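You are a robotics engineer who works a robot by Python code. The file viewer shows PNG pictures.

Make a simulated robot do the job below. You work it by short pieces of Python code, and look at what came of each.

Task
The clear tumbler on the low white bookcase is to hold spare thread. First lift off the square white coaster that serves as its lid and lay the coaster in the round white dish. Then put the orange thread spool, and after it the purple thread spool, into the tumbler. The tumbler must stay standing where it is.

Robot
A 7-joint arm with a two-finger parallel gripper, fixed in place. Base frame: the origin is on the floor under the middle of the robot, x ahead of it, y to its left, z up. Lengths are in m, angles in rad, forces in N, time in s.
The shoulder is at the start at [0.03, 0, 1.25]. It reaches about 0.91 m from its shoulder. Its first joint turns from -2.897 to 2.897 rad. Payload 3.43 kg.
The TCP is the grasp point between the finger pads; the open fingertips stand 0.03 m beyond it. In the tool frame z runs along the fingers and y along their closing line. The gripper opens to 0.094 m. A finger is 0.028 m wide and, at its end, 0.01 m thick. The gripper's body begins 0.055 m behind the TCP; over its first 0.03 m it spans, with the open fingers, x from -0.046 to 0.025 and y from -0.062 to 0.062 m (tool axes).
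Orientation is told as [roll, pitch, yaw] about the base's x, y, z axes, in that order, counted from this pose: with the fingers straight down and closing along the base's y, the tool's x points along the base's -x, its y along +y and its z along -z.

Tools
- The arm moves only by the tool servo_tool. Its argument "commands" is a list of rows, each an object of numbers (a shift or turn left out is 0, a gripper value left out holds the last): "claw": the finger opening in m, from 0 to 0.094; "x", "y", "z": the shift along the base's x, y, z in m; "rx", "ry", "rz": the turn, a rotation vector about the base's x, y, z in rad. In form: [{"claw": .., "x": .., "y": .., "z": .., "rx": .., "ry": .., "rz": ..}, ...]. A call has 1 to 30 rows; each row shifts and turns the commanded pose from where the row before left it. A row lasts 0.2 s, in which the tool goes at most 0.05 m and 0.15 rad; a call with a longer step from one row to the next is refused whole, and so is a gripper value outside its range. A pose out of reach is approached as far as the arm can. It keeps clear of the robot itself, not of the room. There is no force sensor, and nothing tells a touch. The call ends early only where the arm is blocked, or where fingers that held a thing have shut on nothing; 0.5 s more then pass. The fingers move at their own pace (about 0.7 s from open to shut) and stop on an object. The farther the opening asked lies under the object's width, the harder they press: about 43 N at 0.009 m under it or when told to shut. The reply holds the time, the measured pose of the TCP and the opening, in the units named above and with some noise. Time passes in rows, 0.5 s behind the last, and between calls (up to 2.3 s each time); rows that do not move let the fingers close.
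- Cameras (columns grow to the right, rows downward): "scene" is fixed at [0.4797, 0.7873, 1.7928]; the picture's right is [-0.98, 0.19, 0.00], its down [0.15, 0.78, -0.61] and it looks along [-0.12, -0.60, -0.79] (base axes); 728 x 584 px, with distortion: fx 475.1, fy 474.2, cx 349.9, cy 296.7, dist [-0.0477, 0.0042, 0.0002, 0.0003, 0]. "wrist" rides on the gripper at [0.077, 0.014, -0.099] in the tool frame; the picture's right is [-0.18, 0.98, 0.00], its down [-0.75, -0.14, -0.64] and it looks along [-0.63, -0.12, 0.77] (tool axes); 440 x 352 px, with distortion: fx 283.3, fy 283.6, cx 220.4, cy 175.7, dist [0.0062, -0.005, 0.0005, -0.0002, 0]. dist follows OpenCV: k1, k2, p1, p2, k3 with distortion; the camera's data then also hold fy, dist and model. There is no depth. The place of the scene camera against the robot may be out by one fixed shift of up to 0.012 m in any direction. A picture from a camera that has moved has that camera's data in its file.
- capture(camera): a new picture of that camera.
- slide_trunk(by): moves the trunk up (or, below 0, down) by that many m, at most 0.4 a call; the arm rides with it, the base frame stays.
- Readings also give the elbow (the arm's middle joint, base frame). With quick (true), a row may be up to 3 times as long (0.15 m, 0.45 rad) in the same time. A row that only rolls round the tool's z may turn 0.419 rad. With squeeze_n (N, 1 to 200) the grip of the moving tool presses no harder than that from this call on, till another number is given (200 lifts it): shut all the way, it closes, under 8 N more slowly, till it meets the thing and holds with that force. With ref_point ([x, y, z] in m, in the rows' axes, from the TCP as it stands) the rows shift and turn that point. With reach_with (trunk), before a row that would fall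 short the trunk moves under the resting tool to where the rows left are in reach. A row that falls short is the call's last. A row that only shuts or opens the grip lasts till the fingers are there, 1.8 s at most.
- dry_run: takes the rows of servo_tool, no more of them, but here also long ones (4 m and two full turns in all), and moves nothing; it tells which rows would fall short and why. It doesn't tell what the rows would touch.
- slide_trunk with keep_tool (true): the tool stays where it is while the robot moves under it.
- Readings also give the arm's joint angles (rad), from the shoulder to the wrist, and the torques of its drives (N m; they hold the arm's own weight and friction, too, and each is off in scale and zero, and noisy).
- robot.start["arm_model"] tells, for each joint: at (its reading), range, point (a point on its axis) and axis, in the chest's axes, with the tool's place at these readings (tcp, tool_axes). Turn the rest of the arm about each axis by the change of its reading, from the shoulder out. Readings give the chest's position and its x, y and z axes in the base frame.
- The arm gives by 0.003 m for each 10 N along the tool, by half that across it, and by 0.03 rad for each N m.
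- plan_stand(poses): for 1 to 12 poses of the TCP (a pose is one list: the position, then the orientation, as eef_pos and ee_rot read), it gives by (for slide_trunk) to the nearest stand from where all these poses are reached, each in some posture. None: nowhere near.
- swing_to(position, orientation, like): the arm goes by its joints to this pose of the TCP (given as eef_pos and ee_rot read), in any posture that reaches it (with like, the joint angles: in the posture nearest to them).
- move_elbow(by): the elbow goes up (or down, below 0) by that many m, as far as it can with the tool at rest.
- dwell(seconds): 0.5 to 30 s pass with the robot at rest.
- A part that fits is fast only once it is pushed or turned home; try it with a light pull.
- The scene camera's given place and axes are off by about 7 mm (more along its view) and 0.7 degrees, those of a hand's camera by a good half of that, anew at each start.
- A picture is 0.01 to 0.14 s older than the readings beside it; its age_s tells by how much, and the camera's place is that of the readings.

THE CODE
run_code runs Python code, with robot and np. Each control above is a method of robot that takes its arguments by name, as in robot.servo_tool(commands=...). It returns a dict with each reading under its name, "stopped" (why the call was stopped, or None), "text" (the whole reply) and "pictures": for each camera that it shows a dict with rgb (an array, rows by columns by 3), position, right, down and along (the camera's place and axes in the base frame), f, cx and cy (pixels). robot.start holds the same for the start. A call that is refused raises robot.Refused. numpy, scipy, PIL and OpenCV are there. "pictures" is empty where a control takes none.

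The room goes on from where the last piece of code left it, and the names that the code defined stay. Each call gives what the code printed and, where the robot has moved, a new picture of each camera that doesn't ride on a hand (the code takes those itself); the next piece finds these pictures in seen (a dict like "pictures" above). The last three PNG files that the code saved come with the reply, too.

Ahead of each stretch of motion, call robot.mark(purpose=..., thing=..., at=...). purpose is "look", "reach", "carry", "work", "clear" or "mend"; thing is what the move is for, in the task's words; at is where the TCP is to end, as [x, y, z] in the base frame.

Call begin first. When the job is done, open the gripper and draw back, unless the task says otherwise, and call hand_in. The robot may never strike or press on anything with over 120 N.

Request:
begin()

```text
The code runs in /workdir/runs/start0.
t: 0.0
eef_pos: [0.2995, 0.2203, 1.2605]
ee_rot: [-0.001, -0.001, 0.001]
finger_gap: 0.0941
joint angles: [-0.728, 0.024, -0.044, 2.124, 0.002, 0.993, 0.684]
joint torques: [-1.08, -11.06, -0.92, -9.23, -0.08, -0.08, 0.01]
elbow: [0.068, 0.0314, 1.6124]
trunk travel left (down, up): [-0.259, 0.331]
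chest position: [0.0004, -0.0001, 1.252]
chest axes: [[1.0, 0.0, -0.0001], [0.0, 1.0, -0.0001], [0.0001, 0.0001, 1.0]]
at 0 s; pictures: scene
```

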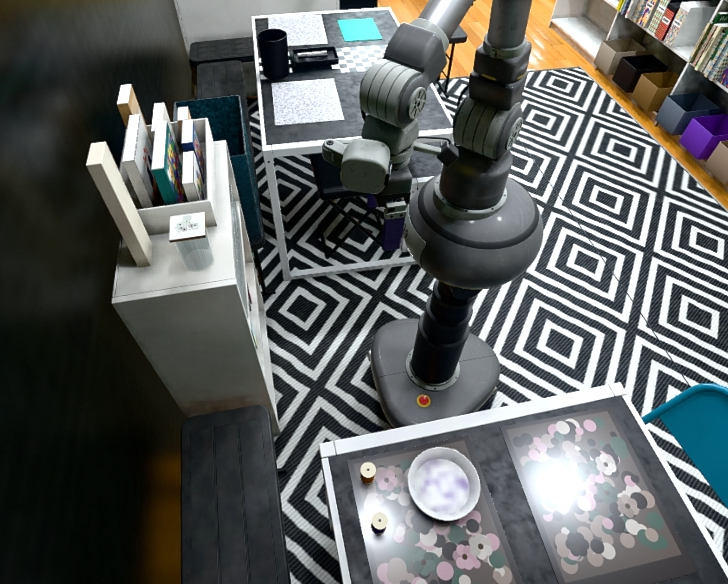

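```python
import numpy as np, cv2
from PIL import Image
s=robot.start
for k,v in s.items():
    if k not in('pictures',): print(k, v)
for c,p in s['pictures'].items():
    print(c,{k:v for k,v in p.items() if k!='rgb'})
sc=s['pictures']['scene']
def crop(p,x0,y0,x1,y1,f,name):
    im=Image.fromarray(np.asarray(p['rgb']).astype(np.uint8)).crop((x0,y0,x1,y1)).resize((int((x1-x0)*f),int((y1-y0)*f)),Image.BICUBIC); im.save(name)
crop(sc,80,130,280,330,5,'a.png')
crop(sc,320,420,520,584,5,'b.png')
r=robot.capture(camera='wrist')
w=r['pictures']['wrist']
print({k:v for k,v in w.items() if k!='rgb'})
crop(w,0,0,440,352,2,'c.png')
```

```text
stopped None
text t: 0.0
eef_pos: [0.2995, 0.2203, 1.2605]
ee_rot: [-0.001, -0.001, 0.001]
finger_gap: 0.0941
joint angles: [-0.728, 0.024, -0.044, 2.124, 0.002, 0.993, 0.684]
joint torques: [-1.08, -11.06, -0.92, -9.23, -0.08, -0.08, 0.01]
elbow: [0.068, 0.0314, 1.6124]
trunk travel left (down, up): [-0.259, 0.331]
chest position: [0.0004, -0.0001, 1.252]
chest axes: [[1.0, 0.0, -0.0001], [0.0, 1.0, -0.0001], [0.0001, 0.0001, 1.0]]
t 0.0
eef_pos [0.2995, 0.2203, 1.2605]
ee_rot [-0.001, -0.001, 0.001]
finger_gap 0.0941
joint angles [-0.728, 0.024, -0.044, 2.124, 0.002, 0.993, 0.684]
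joint torques [-1.08, -11.06, -0.92, -9.23, -0.08, -0.08, 0.01]
elbow [0.068, 0.0314, 1.6124]
trunk travel left (down, up) [-0.259, 0.331]
chest position [0.0004, -0.0001, 1.252]
chest axes [[1.0, 0.0, -0.0001], [0.0, 1.0, -0.0001], [0.0001, 0.0001, 1.0]]
arm_model {'at': [-0.72763, 0.02374, -0.04363, 2.12459, 0.00122, 0.99327, 0.6833], 'range': [[-2.86234, 2.86234], [-1.46608, 2.05949], [-2.56563, 2.56563], [0.03491, 2.56563], [-2.86234, 2.86234], [-2.00713, 2.00713], [-3.00197, 3.00197]], 'point': [[0.0299, -0.0001, -0.1684], [0.0298, -0.0001, -0.0028], [0.0318, 0.0016, 0.1064], [0.0653, 0.0293, 0.3603], [0.1511, 0.0992, 0.333], [0.2995, 0.2201, 0.2083], [0.2995, 0.2201, 0.1383]], 'axis': [[0.0001, 0.0001, -1.0], [-0.6651, 0.7468, 0.0], [0.0176, 0.0157, 0.9997], [-0.6319, 0.775, -0.0011], [0.6497, 0.529, -0.5459], [-0.6314, 0.7755, 0.0], [0.0001, 0.0001, -1.0]], 'slides': [False, False, False, False, False, False, False], 'tcp': [0.2995, 0.2201, 0.0033], 'tool_axes': [[-1.0, 0.0, -0.0001], [0.0, 1.0, 0.0001], [0.0001, 0.0001, -1.0]]}
scene {'position': array([0.4797, 0.7873, 1.7928]), 'right': array([-0.981 ,  0.1939,  0.    ]), 'down': array([ 0.1532,  0.7751, -0.6131]), 'along': array([-0.1189, -0.6014, -0.79  ]), 'f': 475.1, 'cx': 349.9, 'cy': 296.7, 'fy': 474.2, 'dist': array([-0.0477,  0.0042,  0.0002,  0.0003,  0.    ]), 'model': 'radial', 'age_s': 0.08}
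wrist {'position': array([0.2215, 0.2335, 1.3578]), 'right': array([1.833e-01, 9.831e-01, 5.000e-04]), 'down': array([ 0.7532, -0.1408,  0.6425]), 'along': array([ 0.6317, -0.1173, -0.7663]), 'f': 283.3, 'cx': 220.4, 'cy': 175.7, 'fy': 283.6, 'dist': array([ 0.0062, -0.005 ,  0.0005, -0.0002,  0.    ]), 'model': 'radial', 'age_s': 0.017}
{'position': array([0.2215, 0.2335, 1.3578]), 'right': array([1.833e-01, 9.831e-01, 5.000e-04]), 'down': array([ 0.7532, -0.1408,  0.6425]), 'along': array([ 0.6317, -0.1173, -0.7663]), 'f': 283.3, 'cx': 220.4, 'cy': 175.7, 'fy': 283.6, 'dist': array([ 0.0062, -0.005 ,  0.0005, -0.0002,  0.    ]), 'model': 'radial', 'age_s': 0.017}
at 0 s; pictures: a.png, b.png, c.png
```

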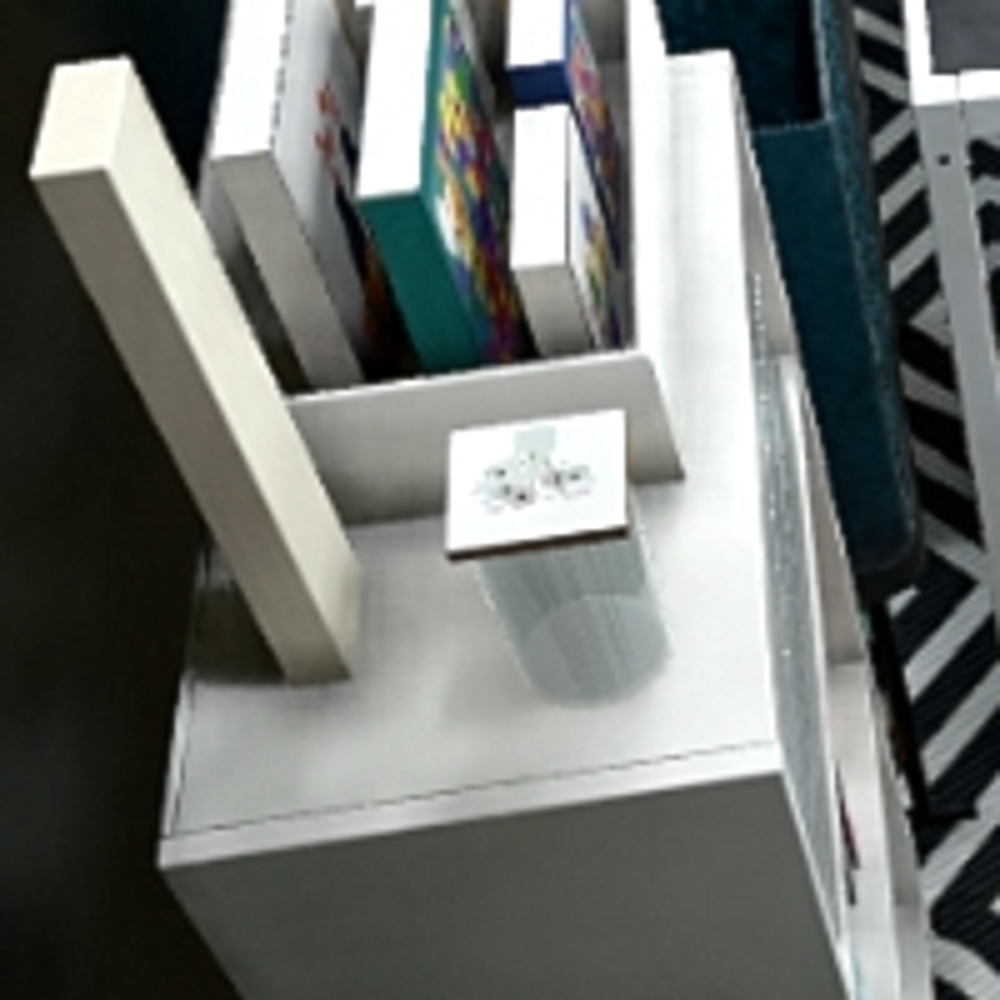

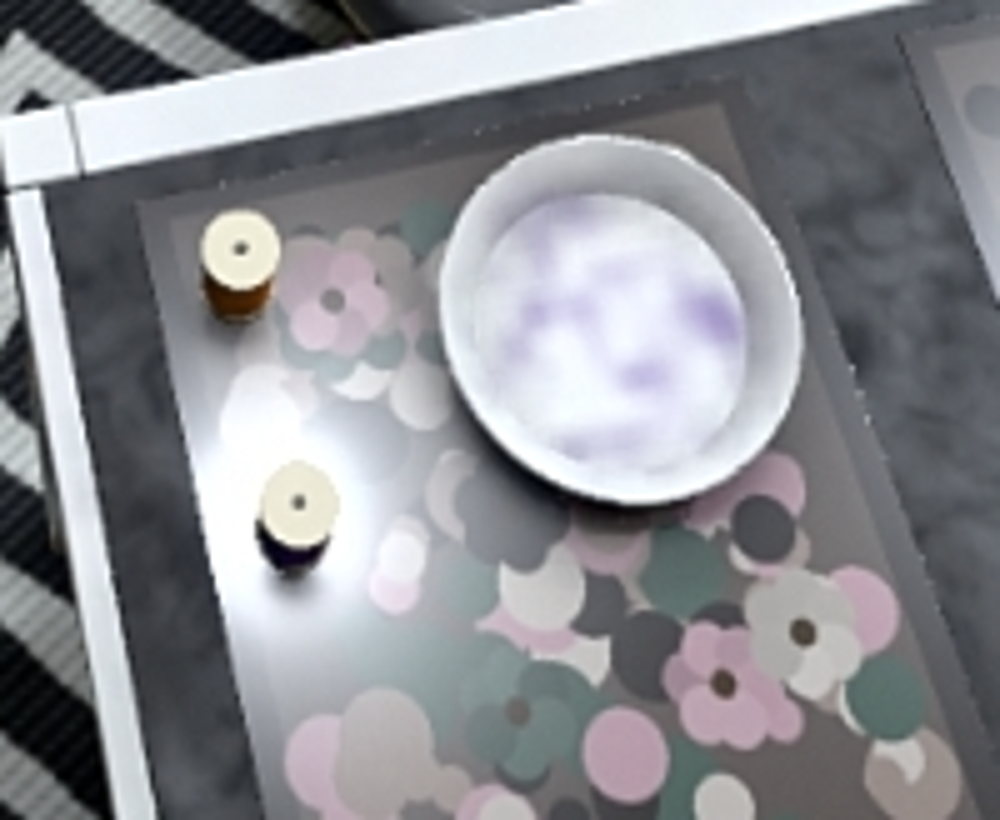

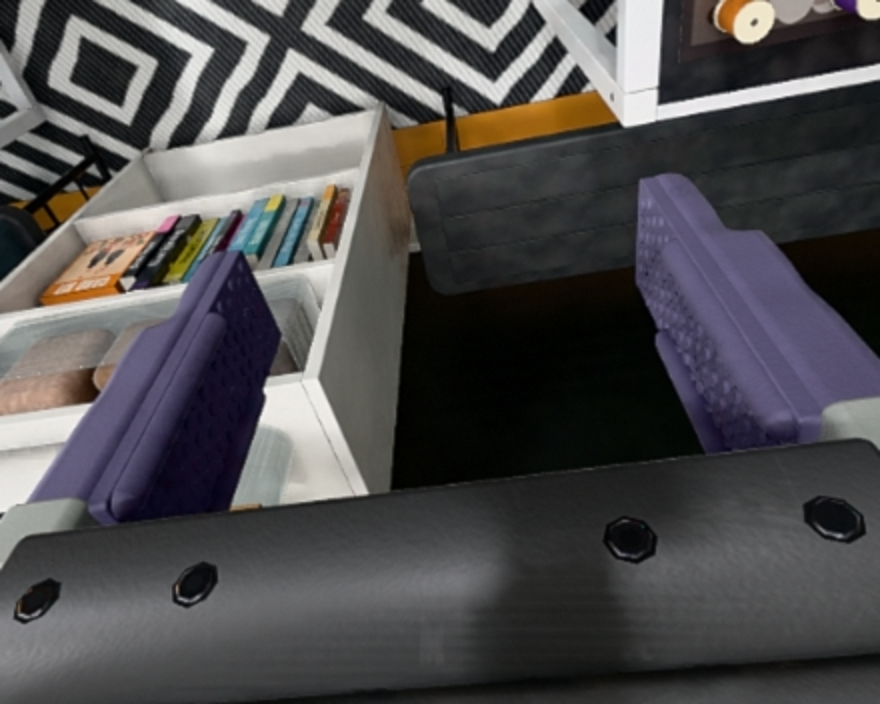

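```python
from scipy.spatial.transform import Rotation as Rot
def K(p): return np.array([[p['f'],0,p['cx']],[0,p['fy'],p['cy']],[0,0,1.]])
def RR(p): return np.array([p['right'],p['down'],p['along']])
def ray(p,u,v):
    n=cv2.undistortPoints(np.array([[[u,v]]],float),K(p),np.array(p['dist'],float))[0,0]
    d=RR(p).T@np.array([n[0],n[1],1.]); return np.array(p['position'],float),d/np.linalg.norm(d)
def onz(p,u,v,z):
    o,d=ray(p,u,v); return o+d*(z-o[2])/d[2]
def proj(p,P):
    P=np.atleast_2d(P); c=(P-np.array(p['position']))@RR(p).T
    return cv2.projectPoints(c,np.zeros(3),np.zeros(3),K(p),np.array(p['dist'],float))[0][:,0]
def tri(*obs):
    A=np.zeros((3,3));b=np.zeros(3);rs=[ray(*o) for o in obs]
    for o,d in rs:
        M=np.eye(3)-np.outer(d,d);A+=M;b+=M@o
    X=np.linalg.solve(A,b)
    return X,[float(np.linalg.norm(np.cross(X-o,d))) for o,d in rs]
np.set_printoptions(precision=4,suppress=True)
w0=w
print('case corner',tri((sc,235.5,283),(w0,158.5,188.5)))
print('orange',tri((sc,367.7,469.1),(w0,377,10)))
print('table corner',tri((sc,320,443.5),(w0,312,62.5)))
crop(w0,280,0,440,80,6,'a.png')
crop(w0,90,160,220,270,7,'b.png')
crop(sc,160,200,240,290,11,'c.png')
```

```text
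case corner (array([0.6081, 0.0226, 0.9066]), [0.004078472295852028, 0.004078472295851992])
orange (array([0.3743, 0.4834, 0.7895]), [0.0074527054799244504, 0.007452705479924637])
table corner (array([0.4652, 0.3878, 0.7327]), [0.0055036397203809964, 0.005503639720380944])
at 0 s; pictures: a.png, b.png, c.png
```

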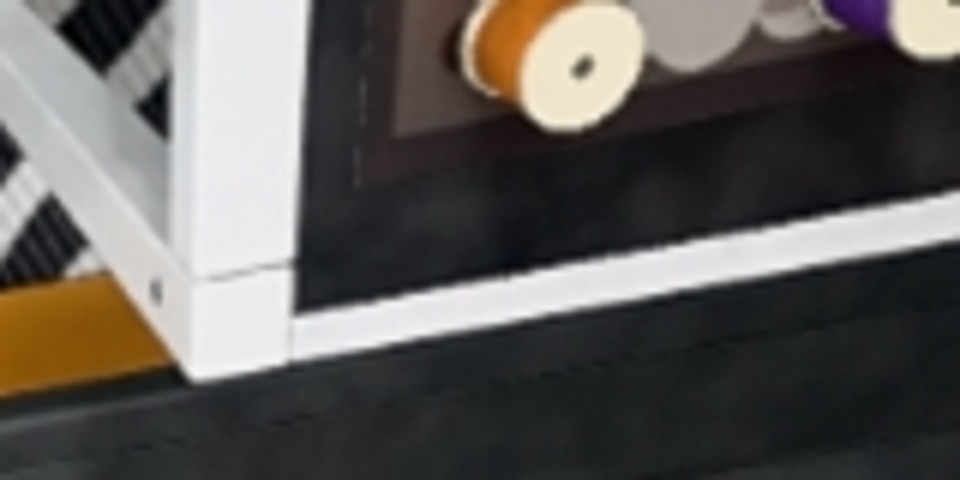

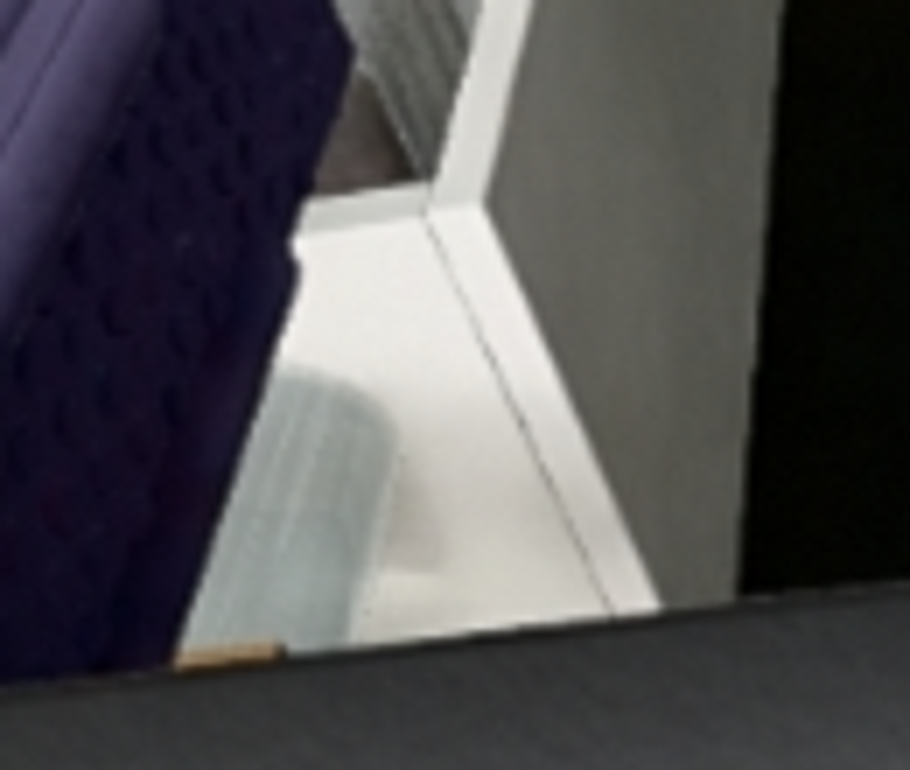

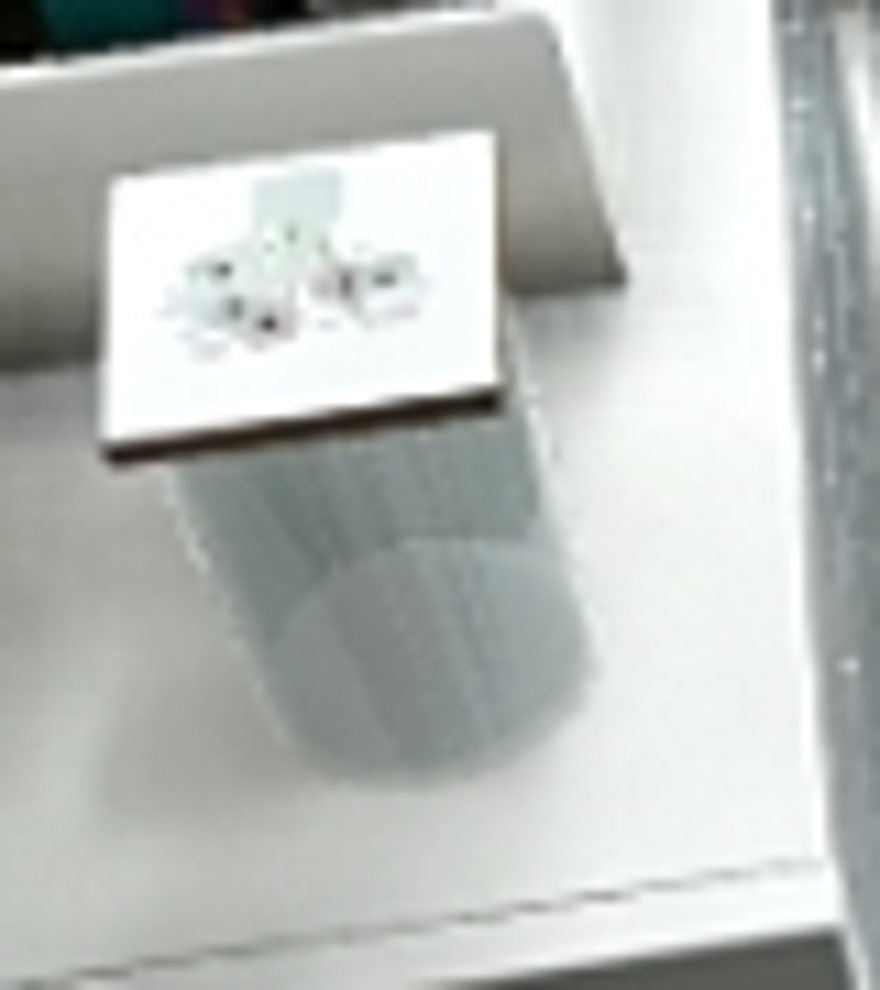

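```python
def c2p(x0,y0,f,u,v): return x0+u/f-.5,y0+v/f-.5
print('coaster corner bottom',tri((sc,*c2p(160,200,11,503,405)),(w0,*c2p(90,160,7,280,645))))
co_sc=[c2p(160,200,11,*q) for q in [(112,178),(495,130),(497,385),(100,443)]]
for z in (1.0,1.02,1.04):
    P=np.array([onz(sc,*q,z) for q in co_sc]);print(z,P.mean(0),[round(np.linalg.norm(P[i]-P[(i+1)%4]),4) for i in range(4)],[round(np.degrees(np.arctan2(*(P[(i+1)%4]-P[i])[1::-1])),1) for i in range(4)])
print('base',[onz(sc,*c2p(160,200,11,*q),.906) for q in [(435,665),(270,680),(598,660),(435,540),(420,790)]])
print('post base',[onz(sc,*c2p(80,130,5,*q),.906) for q in [(290,685),(352,678),(362,570)]])
print('post top',[[onz(sc,*c2p(80,130,5,*q),z) for q in [(32,177),(108,168),(130,58)]] for z in (1.2,1.25,1.3)])
print('box base',[onz(sc,*c2p(80,130,5,*q),.906) for q in [(685,478),(350,525)]])
print('box top',[[onz(sc,*c2p(80,130,5,*q),z) for q in [(645,352)]] for z in (1.,1.02,1.05)])
print('books',[[onz(sc,*c2p(80,130,5,*q),z) for q in [(568,262),(420,190),(270,150)]] for z in (1.05,1.1,1.15)])
print('dish',[onz(sc,*c2p(320,420,5,*q),.78) for q in [(440,300),(803,335),(600,135),(640,503),(620,318)]])
print('dishin',[onz(sc,*c2p(320,420,5,*q),.745) for q in [(475,320),(747,345),(600,193),(620,475),(610,334)]])
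print('spools',[onz(sc,*c2p(320,420,5,*q),.785) for q in [(241,248),(202,248),(280,248),(299,502)]])
```

```text
coaster corner bottom (array([ 0.6536, -0.0293,  1.0269]), [0.001073709630131239, 0.0010737096301311755])
1.0 [ 0.7036 -0.1076  1.    ] [np.float64(0.085), np.float64(0.0828), np.float64(0.0842), np.float64(0.0848)] [np.float64(179.1), np.float64(90.0), np.float64(0.5), np.float64(-89.5)]
1.02 [ 0.6979 -0.085   1.02  ] [np.float64(0.0828), np.float64(0.0807), np.float64(0.0821), np.float64(0.0827)] [np.float64(179.1), np.float64(90.0), np.float64(0.5), np.float64(-89.5)]
1.04 [ 0.6923 -0.0624  1.04  ] [np.float64(0.0807), np.float64(0.0786), np.float64(0.0799), np.float64(0.0806)] [np.float64(179.1), np.float64(90.0), np.float64(0.5), np.float64(-89.5)]
base [array([ 0.6976, -0.0774,  0.906 ]), array([ 0.7351, -0.0802,  0.906 ]), array([ 0.6605, -0.0715,  0.906 ]), array([ 0.6976, -0.1177,  0.906 ]), array([ 0.7009, -0.0393,  0.906 ])]
post base [array([ 0.8511, -0.0857,  0.906 ]), array([ 0.8203, -0.0843,  0.906 ]), array([ 0.8199, -0.1613,  0.906 ])]
post top [[array([ 0.8582, -0.1082,  1.2   ]), array([ 0.8272, -0.1075,  1.2   ]), array([ 0.8283, -0.1876,  1.2   ])], [array([ 0.8262, -0.0326,  1.25  ]), array([ 0.7979, -0.032 ,  1.25  ]), array([ 0.7989, -0.1054,  1.25  ])], [array([0.7943, 0.0429, 1.3   ]), array([0.7686, 0.0435, 1.3   ]), array([ 0.7695, -0.0232,  1.3   ])]]
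box base [array([ 0.6511, -0.1973,  0.906 ]), array([ 0.8284, -0.197 ,  0.906 ])]
box top [[array([ 0.6511, -0.1903,  1.    ])], [array([ 0.6467, -0.1656,  1.02  ])], [array([ 0.6403, -0.1286,  1.05  ])]]
books [[array([ 0.6772, -0.2048,  1.05  ]), array([ 0.7527, -0.2796,  1.05  ]), array([ 0.8323, -0.3313,  1.05  ])], [array([ 0.6639, -0.138 ,  1.1   ]), array([ 0.7343, -0.2078,  1.1   ]), array([ 0.8085, -0.256 ,  1.1   ])], [array([ 0.6506, -0.0712,  1.15  ]), array([ 0.7159, -0.136 ,  1.15  ]), array([ 0.7848, -0.1807,  1.15  ])]]
dish [array([0.3032, 0.5147, 0.78  ]), array([0.1591, 0.5589, 0.78  ]), array([0.2161, 0.46  , 0.78  ]), array([0.246 , 0.6082, 0.78  ]), array([0.2316, 0.5369, 0.78  ])]
dishin [array([0.2845, 0.5165, 0.745 ]), array([0.1731, 0.5501, 0.745 ]), array([0.215 , 0.4741, 0.745 ]), array([0.2426, 0.5898, 0.745 ]), array([0.2293, 0.5338, 0.745 ])]
spools [array([0.3805, 0.4787, 0.785 ]), array([0.3966, 0.4755, 0.785 ]), array([0.3644, 0.4819, 0.785 ]), array([0.3797, 0.5817, 0.785 ])]
at 0 s; pictures: none, as the robot has not moved
```

```python
from PIL import ImageDraw
R0=np.diag([-1.,1,-1])
def toolR(rpy): return Rot.from_euler('xyz',rpy).as_matrix()@R0
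def over(p,pts,x0,y0,x1,y1,f,name,lines=(),gamma=1):
    a=np.asarray(p['rgb']).astype(float); a=(255*(a/255)**gamma).astype(np.uint8)
    im=Image.fromarray(a).crop((x0,y0,x1,y1)).resize((int((x1-x0)*f),int((y1-y0)*f)),Image.BICUBIC);d=ImageDraw.Draw(im)
    T=lambda q:((q[0]+.5-x0)*f,(q[1]+.5-y0)*f)
    if len(pts):
      for q in proj(p,np.array(pts)):
        u,v=T(q);d.ellipse((u-3,v-3,u+3,v+3),outline=(255,0,0))
    for L in lines:
        d.line([T(q) for q in proj(p,np.array(L))],fill=(0,255,0))
    im.save(name)
tp=np.array(s['eef_pos']);tR=toolR(s['ee_rot'])
pts=[tp+tR@np.array([x,y,z]) for x in(-.014,.014) for y in(-.047,.047) for z in (.03,0,-.03)]
over(w0,pts,0,60,220,290,4.5,'a.png',gamma=.7)
over(w0,pts,270,60,440,260,5,'b.png',gamma=.7)
crop(sc,300,100,460,270,6,'c.png')
print(robot.plan_stand(poses=[[.695,-.072,1.055,0,0,0],[.695,-.072,1.16,0,0,0],[.23,.535,.775,0,0,1.0],[.38,.48,.785,0,0,0.8],[.38,.58,.785,0,0,0.8],[.695,-.072,1.03,0,0,0]])['text'])
print(robot.dry_run(commands=[dict(x=.395,y=-.292,z=-.13),dict(z=-.075),dict(z=.09),dict(x=-.465,y=.607,z=-.15,rz=1.0),dict(z=-.22)])['text'])
```

```text
by: None
every row is in reach
at 0 s; pictures: scene, a.png, b.png, c.png
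```

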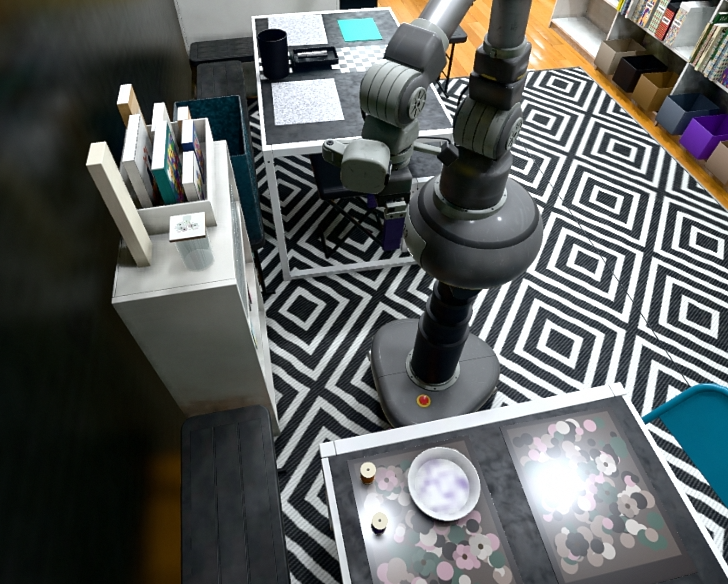

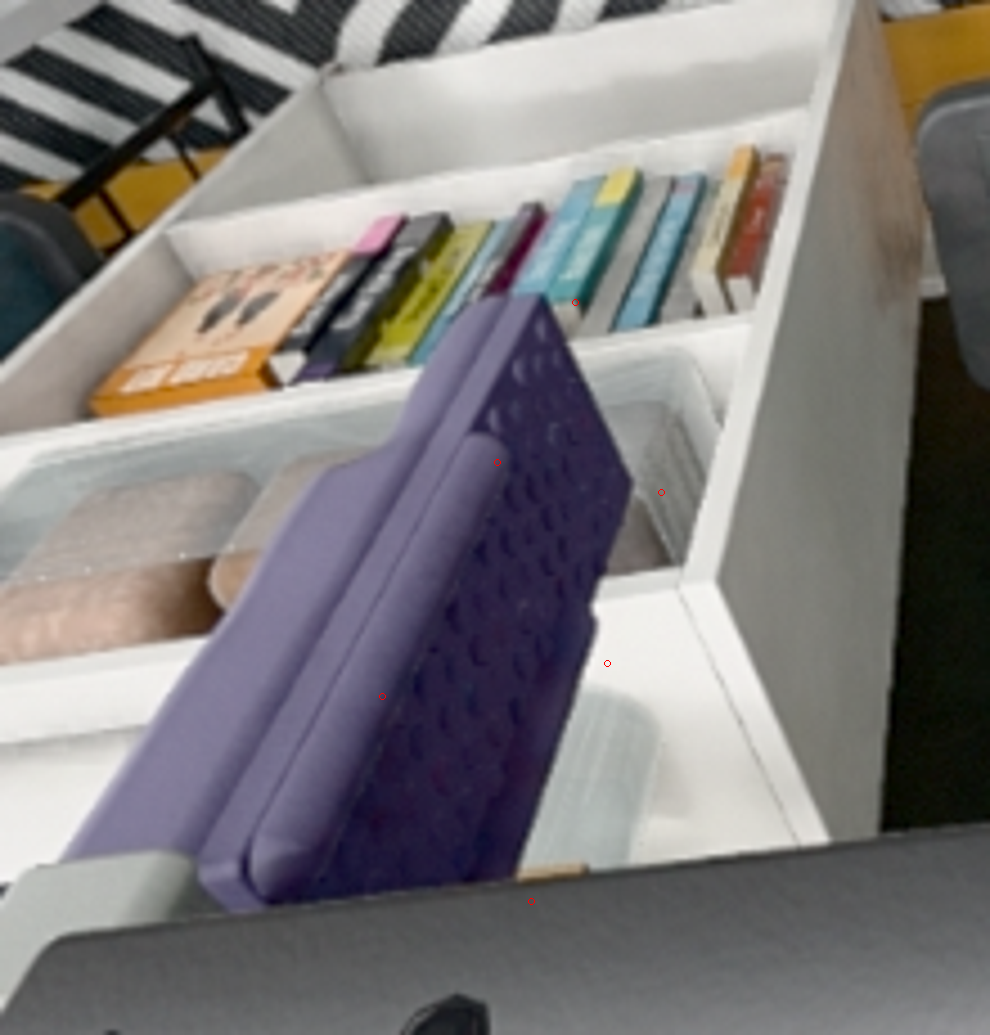

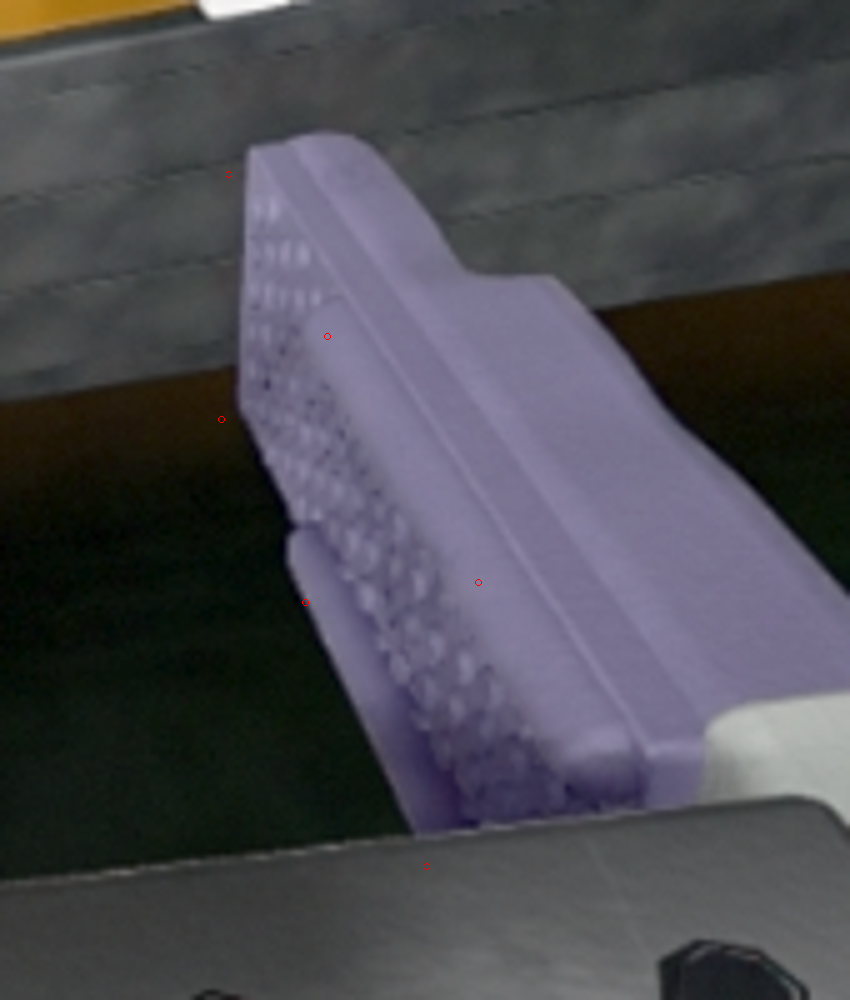

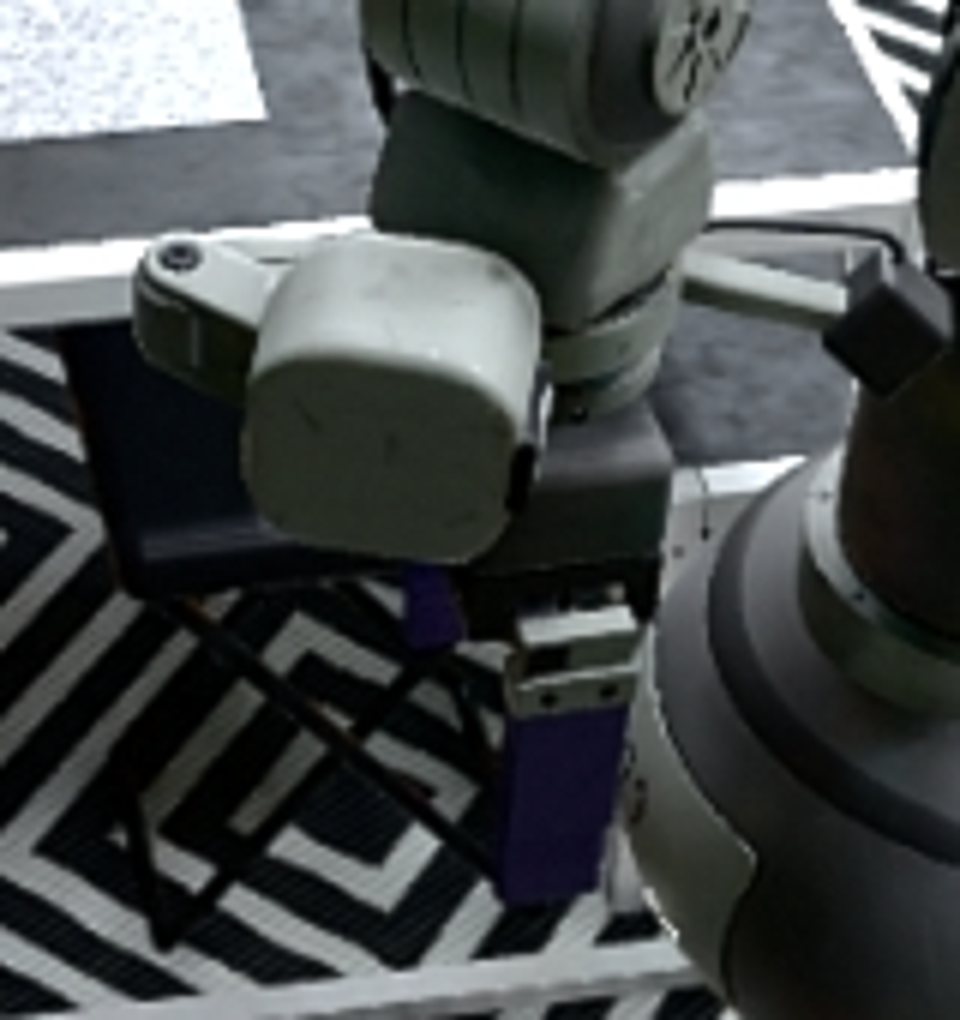

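```python
from scipy.spatial.transform import Slerp
cur={'p':np.array([.2995,.2202,1.2605]),'R':Rot.identity()}
def mkrows(ctrl,R1=None,claw=None,vmax=.045,claw0=None,rspan=(0,1),cspan=(0,1),nmin=2,blend=.06,start=None):
    """polyline through ctrl with rounded corners, eased speed"""
    st=start or cur
    P=[st['p']]+[np.array(c,float) for c in ctrl]
    pts=[P[0]]
    for i in range(1,len(P)-1):
        a,b,c=P[i-1],P[i],P[i+1]
        bl=blend[i-1] if hasattr(blend,'__len__') else blend
        la=min(bl,np.linalg.norm(a-b)*(.5 if i>1 else .7)); lc=min(bl,np.linalg.norm(c-b)*(.5 if i<len(P)-2 else .7))
        A=b+(a-b)/np.linalg.norm(a-b)*la;C=b+(c-b)/np.linalg.norm(c-b)*lc
        for t in np.linspace(0,1,15): pts.append((1-t)**2*A+2*t*(1-t)*b+t*t*C)
    pts.append(P[-1]);pts=np.array(pts)
    S=np.r_[0,np.cumsum(np.linalg.norm(np.diff(pts,axis=0),axis=1)+1e-12)]
    Ra=st['R'];Rb=Ra if R1 is None else R1
    rv=(Rb*Ra.inv()).as_rotvec()
    for n in range(nmin,200):
        k=np.arange(n)+.5; v=np.minimum(1,np.minimum(k,n-k)/3.); u=np.r_[0,np.cumsum(v)]/v.sum()
        Q=np.array([np.interp(u*S[-1],S,pts[:,j]) for j in range(3)]).T
        ur=np.clip((u-rspan[0])/(rspan[1]-rspan[0]),0,1)
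        if np.linalg.norm(np.diff(Q,axis=0),axis=1).max()<=vmax and np.diff(ur).max()*np.linalg.norm(rv)<=.14: break
    rows=[]
    for i in range(n):
        d=Q[i+1]-Q[i];q=rv*(ur[i+1]-ur[i])
        row=dict(x=float(d[0]),y=float(d[1]),z=float(d[2]),rx=float(q[0]),ry=float(q[1]),rz=float(q[2]))
        if claw is not None and u[i+1]>=cspan[0]: row['claw']=float(claw)
        rows.append(row)
    return rows,{'p':P[-1],'R':Rb}
def rep(r):
    print('t',r['t'],'pos',r['eef_pos'],'rot',r['ee_rot'],'gap',r['finger_gap'],'stopped',r['stopped']);print('  q',r['joint angles'],'tq',r['joint torques'],'chest',r['chest position'])
def go(ctrl,R1=None,kw={},**k):
    global cur
    rows,end=mkrows(ctrl,R1,**k)
    assert len(rows)<=30,len(rows)
    r=robot.servo_tool(commands=rows,**kw);rep(r);print('  rows',len(rows),'err',np.array(r['eef_pos'])-end['p'],list(r['pictures']))
    if r['stopped']: print(r['text']); cur={'p':np.array(r['eef_pos']),'R':Rot.from_euler('xyz',r['ee_rot'])}
    else: cur=end
    return r
def wcap():
    r=robot.capture(camera='wrist');p=r['pictures']['wrist'];p['r']={k:v for k,v in r.items() if k!='pictures'};return p
robot.mark(purpose='reach',thing='square white coaster',at=[.695,-.072,1.052])
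r=go([[.60,-.015,1.15]])
w1=wcap();print(w1['r'].keys());crop(w1,0,0,440,352,2.3,'a.png')
```

```text
t 3.0 pos [0.5998, -0.0159, 1.1476] rot [0.001, 0.003, 0.001] gap 0.0941 stopped None
  q [-0.099, 0.724, -0.201, 1.424, 0.157, 1.012, -0.136] tq [-0.83, -22.87, -2.46, -8.99, -0.01, -0.12, 0.01] chest [0.0006, -0.0002, 1.252]
  rows 12 err [-0.0002 -0.0009 -0.0024] []
dict_keys(['stopped', 'text', 'taken'])
at 3 s; pictures: scene, a.png
```

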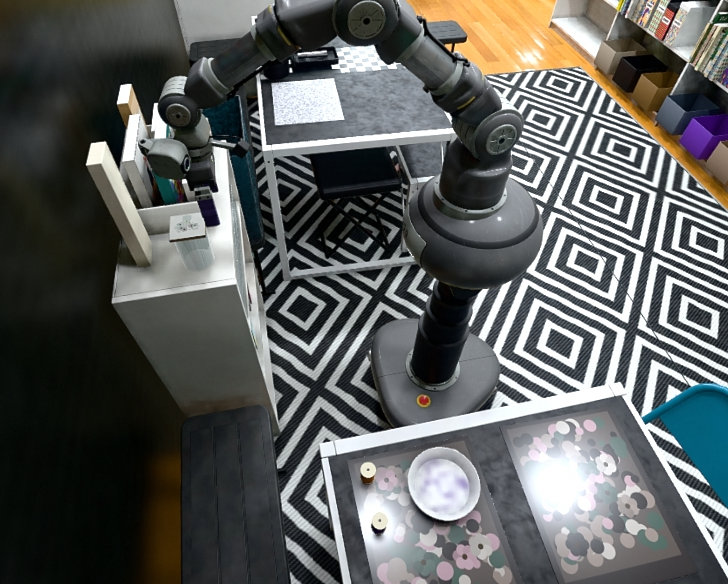

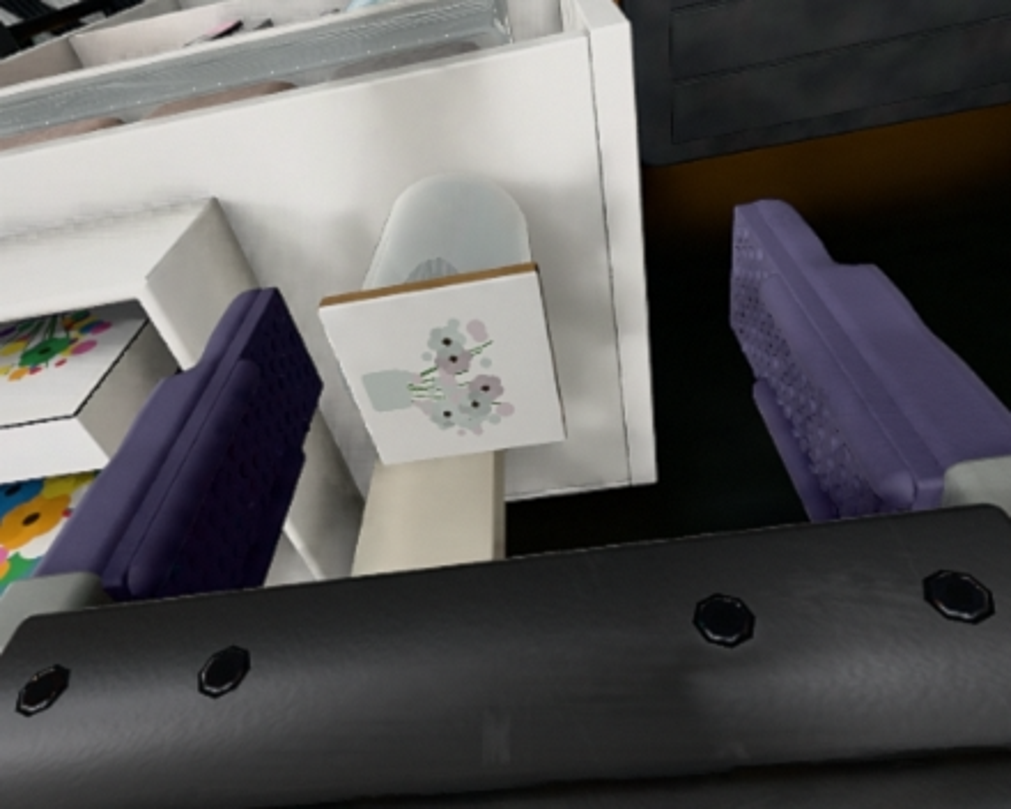

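```python
print(w1['r']['text'])
sc1=seen['scene'];r1=r
def wavg(n=4):
    ps=[wcap() for _ in range(n)];p=dict(ps[-1]);p['rgb']=np.mean([q['rgb'] for q in ps],0).astype(np.uint8)
    print([q['position'] for q in ps])
    for k in('position','right','down','along'): p[k]=np.mean([q[k] for q in ps],0)
    return p
w1=wavg(3)
crop(w1,130,65,260,210,7,'a.png')
crop(sc1,120,110,260,270,6,'b.png')
crop(w1,220,0,300,60,8,'c.png')
```

```text
taken
[array([ 0.5226, -0.0031,  1.2476]), array([ 0.5226, -0.0031,  1.2476]), array([ 0.5226, -0.0031,  1.2476])]
at 3 s; pictures: a.png, b.png, c.png
```

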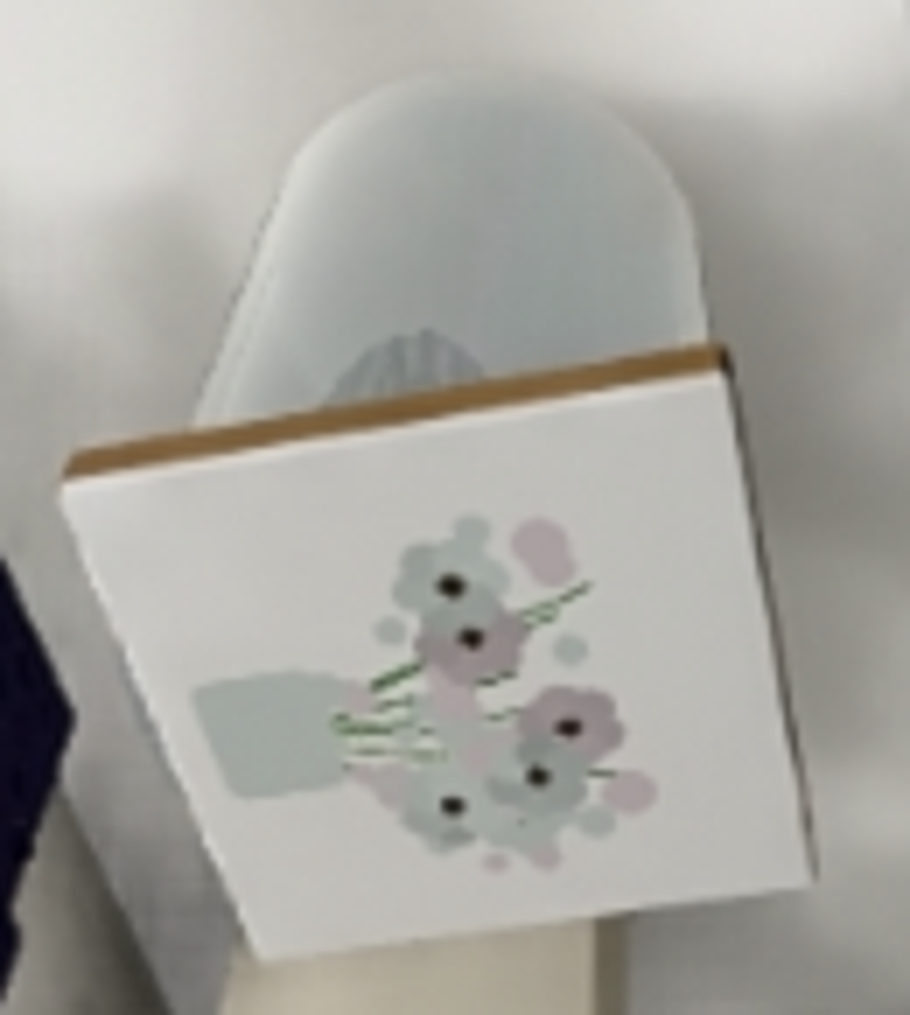

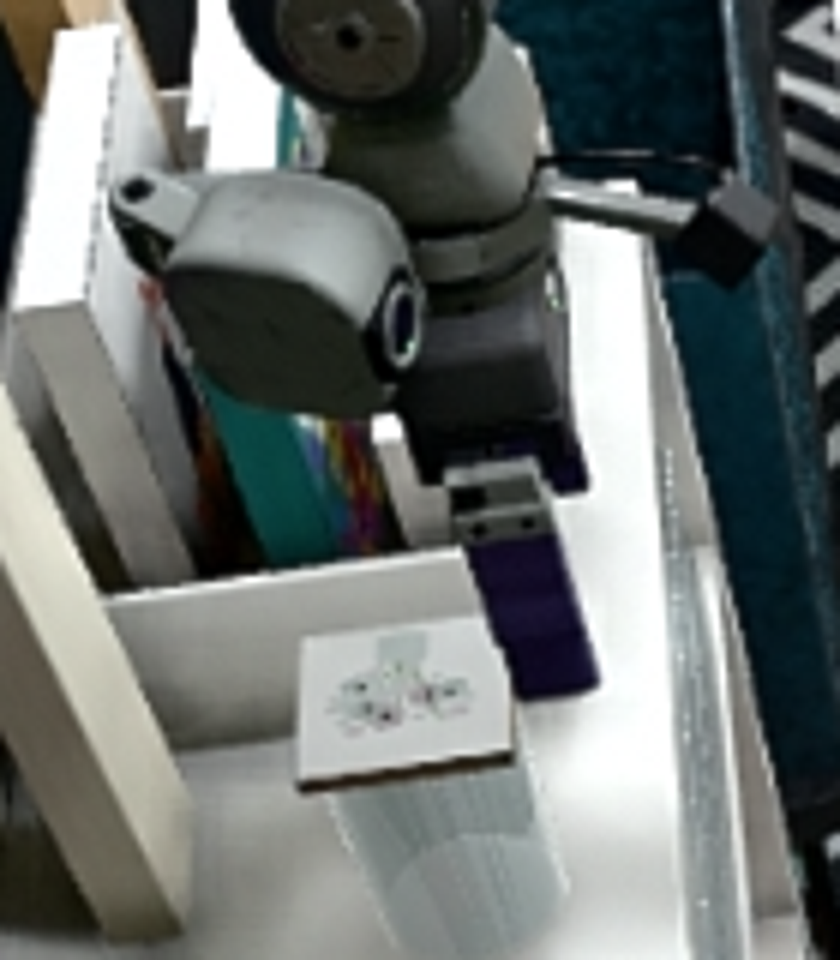

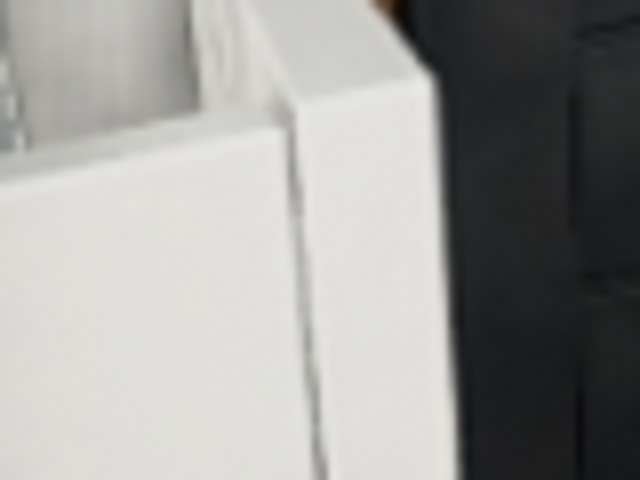

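```python
# order as scene: (+x,-y),(-x,-y),(-x,+y),(+x,+y)
co_w1=[c2p(130,65,7,*q) for q in [(260,960),(60,485),(724,371),(812,886)]]
P=[]
for a,b in zip(co_sc,co_w1):
    X,e=tri((sc,*a),(w1,*b));P.append(X);print(X,e)
for z in (1.02,1.03,1.04):
    P=np.array([onz(w1,*q,z) for q in co_w1]);print(z,P.mean(0),[round(float(np.linalg.norm(P[i]-P[(i+1)%4])),4) for i in range(4)],[round(float(np.degrees(np.arctan2(*(P[(i+1)%4]-P[i])[1::-1]))),1) for i in range(4)])
print('case corner w0-w1',tri((w0,*c2p(90,160,7,484,203)),(w1,*c2p(220,0,8,435,78))))
print('coaster bottom corner w0-w1',tri((w0,*c2p(90,160,7,280,645)),(w1,*c2p(130,65,7,726,345))))
# housing, tool-relative
def rel(p,r): q=dict(p);q['position']=np.array(p['position'])-np.array(r['eef_pos']);return q
print('lug',tri((rel(sc,s),*c2p(300,100,6,178,256)),(rel(sc1,r1),*c2p(120,110,6,137,189))))
print('hous corner',tri((rel(sc,s),*c2p(300,100,6,250,375)),(rel(sc1,r1),*c2p(120,110,6,167,272))))
print('tip',tri((rel(sc,s),*c2p(300,100,6,550,900)),(rel(sc1,r1),*c2p(120,110,6,557,694))))
print('post',onz(w1,*c2p(130,65,7,595,930),.95),onz(w1,*c2p(130,65,7,595,1000),.95))
```

```text
[ 0.7306 -0.1037  1.0329] [0.005851071432765001, 0.005851071432765099]
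[ 0.647  -0.1032  1.0321] [0.0077681198805247195, 0.0077681198805248175]
[ 0.6437 -0.0162  1.0401] [0.00884124206504576, 0.008841242065045723]
[ 0.7269 -0.017   1.0384] [0.00657648149980277, 0.006576481499802703]
1.02 [ 0.6904 -0.0598  1.02  ] [0.0904, 0.0895, 0.091, 0.0899] [179.5, 90.3, -0.3, -90.1]
1.03 [ 0.683  -0.0573  1.03  ] [0.0864, 0.0855, 0.087, 0.0859] [179.5, 90.3, -0.3, -90.1]
1.04 [ 0.6756 -0.0548  1.04  ] [0.0824, 0.0816, 0.083, 0.082] [179.5, 90.3, -0.3, -90.1]
case corner w0-w1 (array([0.5837, 0.0381, 0.9311]), [0.00021306740947948355, 0.00021306740947948824])
coaster bottom corner w0-w1 (array([ 0.6275, -0.0128,  1.0461]), [0.00012994429950620456, 0.0001299442995061735])
lug (array([0.1001, 0.0181, 0.1585]), [0.00044028382132314206, 0.00044028382132319725])
hous corner (array([0.0906, 0.055 , 0.1526]), [0.0012684103772199321, 0.0012684103772200052])
tip (array([ 0.0156,  0.0707, -0.0138]), [0.00042180232562927705, 0.00042180232562937073])
post [ 0.8055 -0.065   0.95  ] [ 0.826  -0.0691  0.95  ]
at 3 s; pictures: none, as the robot has not moved
```

```python
from scipy.optimize import least_squares
# nominal wrist mount
def mount(p,r):
    T=toolR(r['ee_rot']);return T.T@(np.array(p['position'])-np.array(r['eef_pos'])),RR(p)@T
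print(mount(w0,s),mount(w1,r1))
mt=(mount(w0,s)[0]+mount(w1,r1)[0])/2; mR=Rot.from_matrix((mount(w0,s)[1]+mount(w1,r1)[1])/2).as_matrix()
def tool_of(p):
    T=Rot.from_matrix(RR(p).T@mR).as_matrix(); return np.array(p['position'])-T@mt,T
def adj(p,x):
    q=dict(p)
    if p['f']>400:
        R=RR(p)@Rot.from_rotvec(x[3:6]).as_matrix().T; q['position']=np.array(p['position'])+x[:3]
    else:
        t,T=tool_of(p); q['position']=t+T@(mt+x[6:9]); R=mR@Rot.from_rotvec(x[9:12]).as_matrix().T@T.T
    q['right'],q['down'],q['along']=R; return q
OBS={}
def ob(n,p,uv,sg=.6): OBS.setdefault(n,[]).append((p,np.array(uv),sg))
for i in range(4): ob('co%d'%i,sc,co_sc[i]);ob('co%d'%i,w1,co_w1[i])
ob('cob',sc,c2p(160,200,11,503,405));ob('cob',w0,c2p(90,160,7,280,645));ob('cob',w1,c2p(130,65,7,726,345))
ob('case',sc,c2p(160,200,11,843,920));ob('case',w0,c2p(90,160,7,484,203));ob('case',w1,c2p(220,0,8,435,78))
ob('caseb',sc,c2p(80,130,5,160,866),.8);ob('caseb',w1,c2p(0,0,2.3,657,482),.8)
ob('boxb',sc,c2p(160,200,11,627,285),.8);ob('boxb',w1,c2p(0,0,2.3,216,196),.8)
ob('boxt',sc,c2p(160,200,11,540,5),1);ob('boxt',w1,c2p(0,0,2.3,145,279),1)
ob('or',sc,c2p(320,420,5,241,248),.4);ob('or',w0,c2p(280,0,6,583,67),.4)
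ob('tab',sc,c2p(320,420,5,72,105));ob('tab',w0,c2p(280,0,6,192,281))
ob('tab2',sc,c2p(320,420,5,82,177));ob('tab2',w0,c2p(280,0,6,293,265))
ob('mat',sc,c2p(320,420,5,136,203),.8);ob('mat',w0,c2p(280,0,6,357,188),.8)
ob('fl',sc,c2p(160,200,11,266,322));ob('fl',w1,c2p(130,65,7,569,727))
tips=[((1,-1),c2p(0,60,4.5,543,295)),((-1,-1),c2p(0,60,4.5,633,483)),((1,1),c2p(270,60,5,249,148)),((-1,1),c2p(270,60,5,240,408))]
stips=[(w0,-1,c2p(300,100,6,503,905)),(w0,1,c2p(300,100,6,597,893)),(w1,-1,c2p(120,110,6,517,699)),(w1,1,c2p(120,110,6,599,686))]
SAME=[(['co0','co1','co2','co3','fl'],.0004),(['case','caseb','boxb'],.0015),(['tab','tab2','mat'],.002)]
EXTRA=[]
def solve(verbose=True):
    global X,cal,fg
    names=list(OBS)
    x0=np.r_[np.zeros(12),.014,.05,.03,np.concatenate([tri(*[(p,*uv) for p,uv,_ in OBS[n]])[0] for n in names])]
    def f(x):
        res=[x[:3]/.007,x[3:6]/.008,x[6:9]/.0025,x[9:12]/.0045,(x[12:15]-[.014,.05,.0297])/[.0004,.002,.0006]]
        D=dict(zip(names,x[15:].reshape(-1,3)));cache={}
        def A(p):
            if id(p) not in cache: cache[id(p)]=adj(p,x)
            return cache[id(p)]
        for n in names:
            for p,uv,sg in OBS[n]: res.append((proj(A(p),D[n])[0]-uv)/sg)
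        t,T=tool_of(w0)
        for (a,b),uv in tips: res.append((proj(A(w0),t+T@(x[12:15]*[a,b,1]))[0]-uv)/.6)
        for pw,a,uv in stips:
            t,T=tool_of(pw);res.append((proj(A(sc),t+T@np.array([a*.014,x[13]+.008,.028]))[0]-uv)/[.8,1.3])
        for ns,sg in SAME:
            z=np.array([D[n][2] for n in ns]);res.append((z-z.mean())/sg)
        for g in EXTRA: res.append(np.atleast_1d(g(x,D,A)))
        return np.concatenate(res)
    o=least_squares(f,x0,x_scale=.001,loss='soft_l1',f_scale=2)
    sd=np.sqrt(np.diag(np.linalg.inv(o.jac.T@o.jac)))
    cal=o.x[:12];fg=o.x[12:15];X=dict(zip(names,o.x[15:].reshape(-1,3)))
    print('cost',o.cost,len(o.fun)-len(o.x),'\ncal',cal,'\nsd',sd[:12],'fg',fg)
    if verbose:
      for i,n in enumerate(names): print(n,X[n],sd[15+3*i:18+3*i],[np.round(proj(adj(p,cal),X[n])[0]-uv,1).tolist() for p,uv,_ in OBS[n]])
    return o
o=solve()
P=np.array([X['co%d'%i] for i in range(4)]);print(P.mean(0),[round(float(np.linalg.norm(P[i]-P[(i+1)%4])),4) for i in range(4)])
S=adj(sc,cal)
zc=X['case'][2]
print('post base',[onz(S,*c2p(80,130,5,*q),zc) for q in [(290,685),(352,678),(362,570)]])
print('post top',[[onz(S,*c2p(80,130,5,*q),z) for q in [(108,168)]] for z in (1.2,1.225,1.25)])
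print('base',[onz(S,*c2p(160,200,11,*q),zc) for q in [(435,665),(270,680),(598,660),(435,540),(420,790)]])
```

```text
(array([ 0.0779,  0.0132, -0.0974]), array([[-0.1843,  0.9829, -0.0013],
       [-0.7537, -0.1422, -0.6416],
       [-0.6308, -0.1172,  0.767 ]])) (array([ 0.0775,  0.013 , -0.0998]), array([[-0.1848,  0.9828,  0.0013],
       [-0.7528, -0.1407, -0.643 ],
       [-0.6318, -0.1197,  0.7659]]))
cost 8.800391472446105 45 
cal [-0.0019 -0.0048 -0.0036  0.0015  0.0085 -0.0122 -0.0019  0.0008  0.0016
 -0.0007 -0.0002 -0.0005] 
sd [0.0042 0.0037 0.0041 0.0043 0.0041 0.0041 0.0009 0.0005 0.0013 0.0032
 0.0031 0.0019] fg [0.0141 0.0492 0.0296]
co0 [ 0.7089 -0.0903  1.049 ] [0.0015 0.0009 0.0018] [[-0.1, 0.1], [-0.0, -0.1]]
co1 [ 0.6306 -0.0896  1.049 ] [0.0011 0.0009 0.0018] [[-0.3, -0.1], [0.0, -0.1]]
co2 [ 0.6304 -0.0122  1.0489] [0.001  0.0005 0.0018] [[0.2, -0.0], [0.0, 0.1]]
co3 [ 0.7091 -0.0125  1.0489] [0.0014 0.0006 0.0018] [[-0.1, -0.2], [0.1, -0.0]]
cob [ 0.6301 -0.0118  1.0437] [0.0011 0.0006 0.0021] [[0.3, -0.0], [0.1, -0.1], [-0.0, 0.1]]
case [0.5858 0.0392 0.9298] [0.001  0.0009 0.0021] [[0.2, 0.2], [-0.0, 0.2], [-0.0, 0.0]]
caseb [0.871  0.0391 0.9299] [0.0022 0.0015 0.0025] [[-0.3, -0.2], [0.0, -0.3]]
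boxb [ 0.624  -0.1689  0.9296] [0.0013 0.0018 0.0028] [[0.2, -0.2], [0.1, 0.1]]
boxt [ 0.6246 -0.169   1.0131] [0.0031 0.0053 0.0071] [[0.8, 0.5], [-0.1, 0.4]]
or [0.3677 0.4822 0.7992] [0.0018 0.0021 0.004 ] [[0.3, 0.1], [-0.1, 0.2]]
tab [0.4232 0.3867 0.7457] [0.0021 0.002  0.0045] [[-0.4, -0.2], [0.2, -0.3]]
tab2 [0.4246 0.4201 0.7454] [0.0021 0.002  0.0045] [[-0.2, -0.2], [0.2, -0.1]]
mat [0.4036 0.438  0.7466] [0.0022 0.0022 0.0047] [[-0.1, 0.3], [-0.3, -0.1]]
fl [ 0.6763 -0.0394  1.049 ] [0.0013 0.0006 0.0018] [[0.1, 0.2], [-0.0, 0.1]]
[ 0.6698 -0.0512  1.049 ] [0.0783, 0.0774, 0.0787, 0.0778]
post base [array([ 0.8184, -0.0623,  0.9298]), array([ 0.7888, -0.0608,  0.9298]), array([ 0.7875, -0.1349,  0.9298])]
post top [[array([ 0.805 , -0.1036,  1.2   ])], [array([ 0.7911, -0.066 ,  1.225 ])], [array([ 0.7772, -0.0284,  1.25  ])]]
base [array([ 0.6707, -0.0536,  0.9298]), array([ 0.7069, -0.0565,  0.9298]), array([ 0.635 , -0.0478,  0.9298]), array([ 0.6702, -0.0926,  0.9298]), array([ 0.6744, -0.0169,  0.9298])]
at 3 s; pictures: none, as the robot has not moved
```

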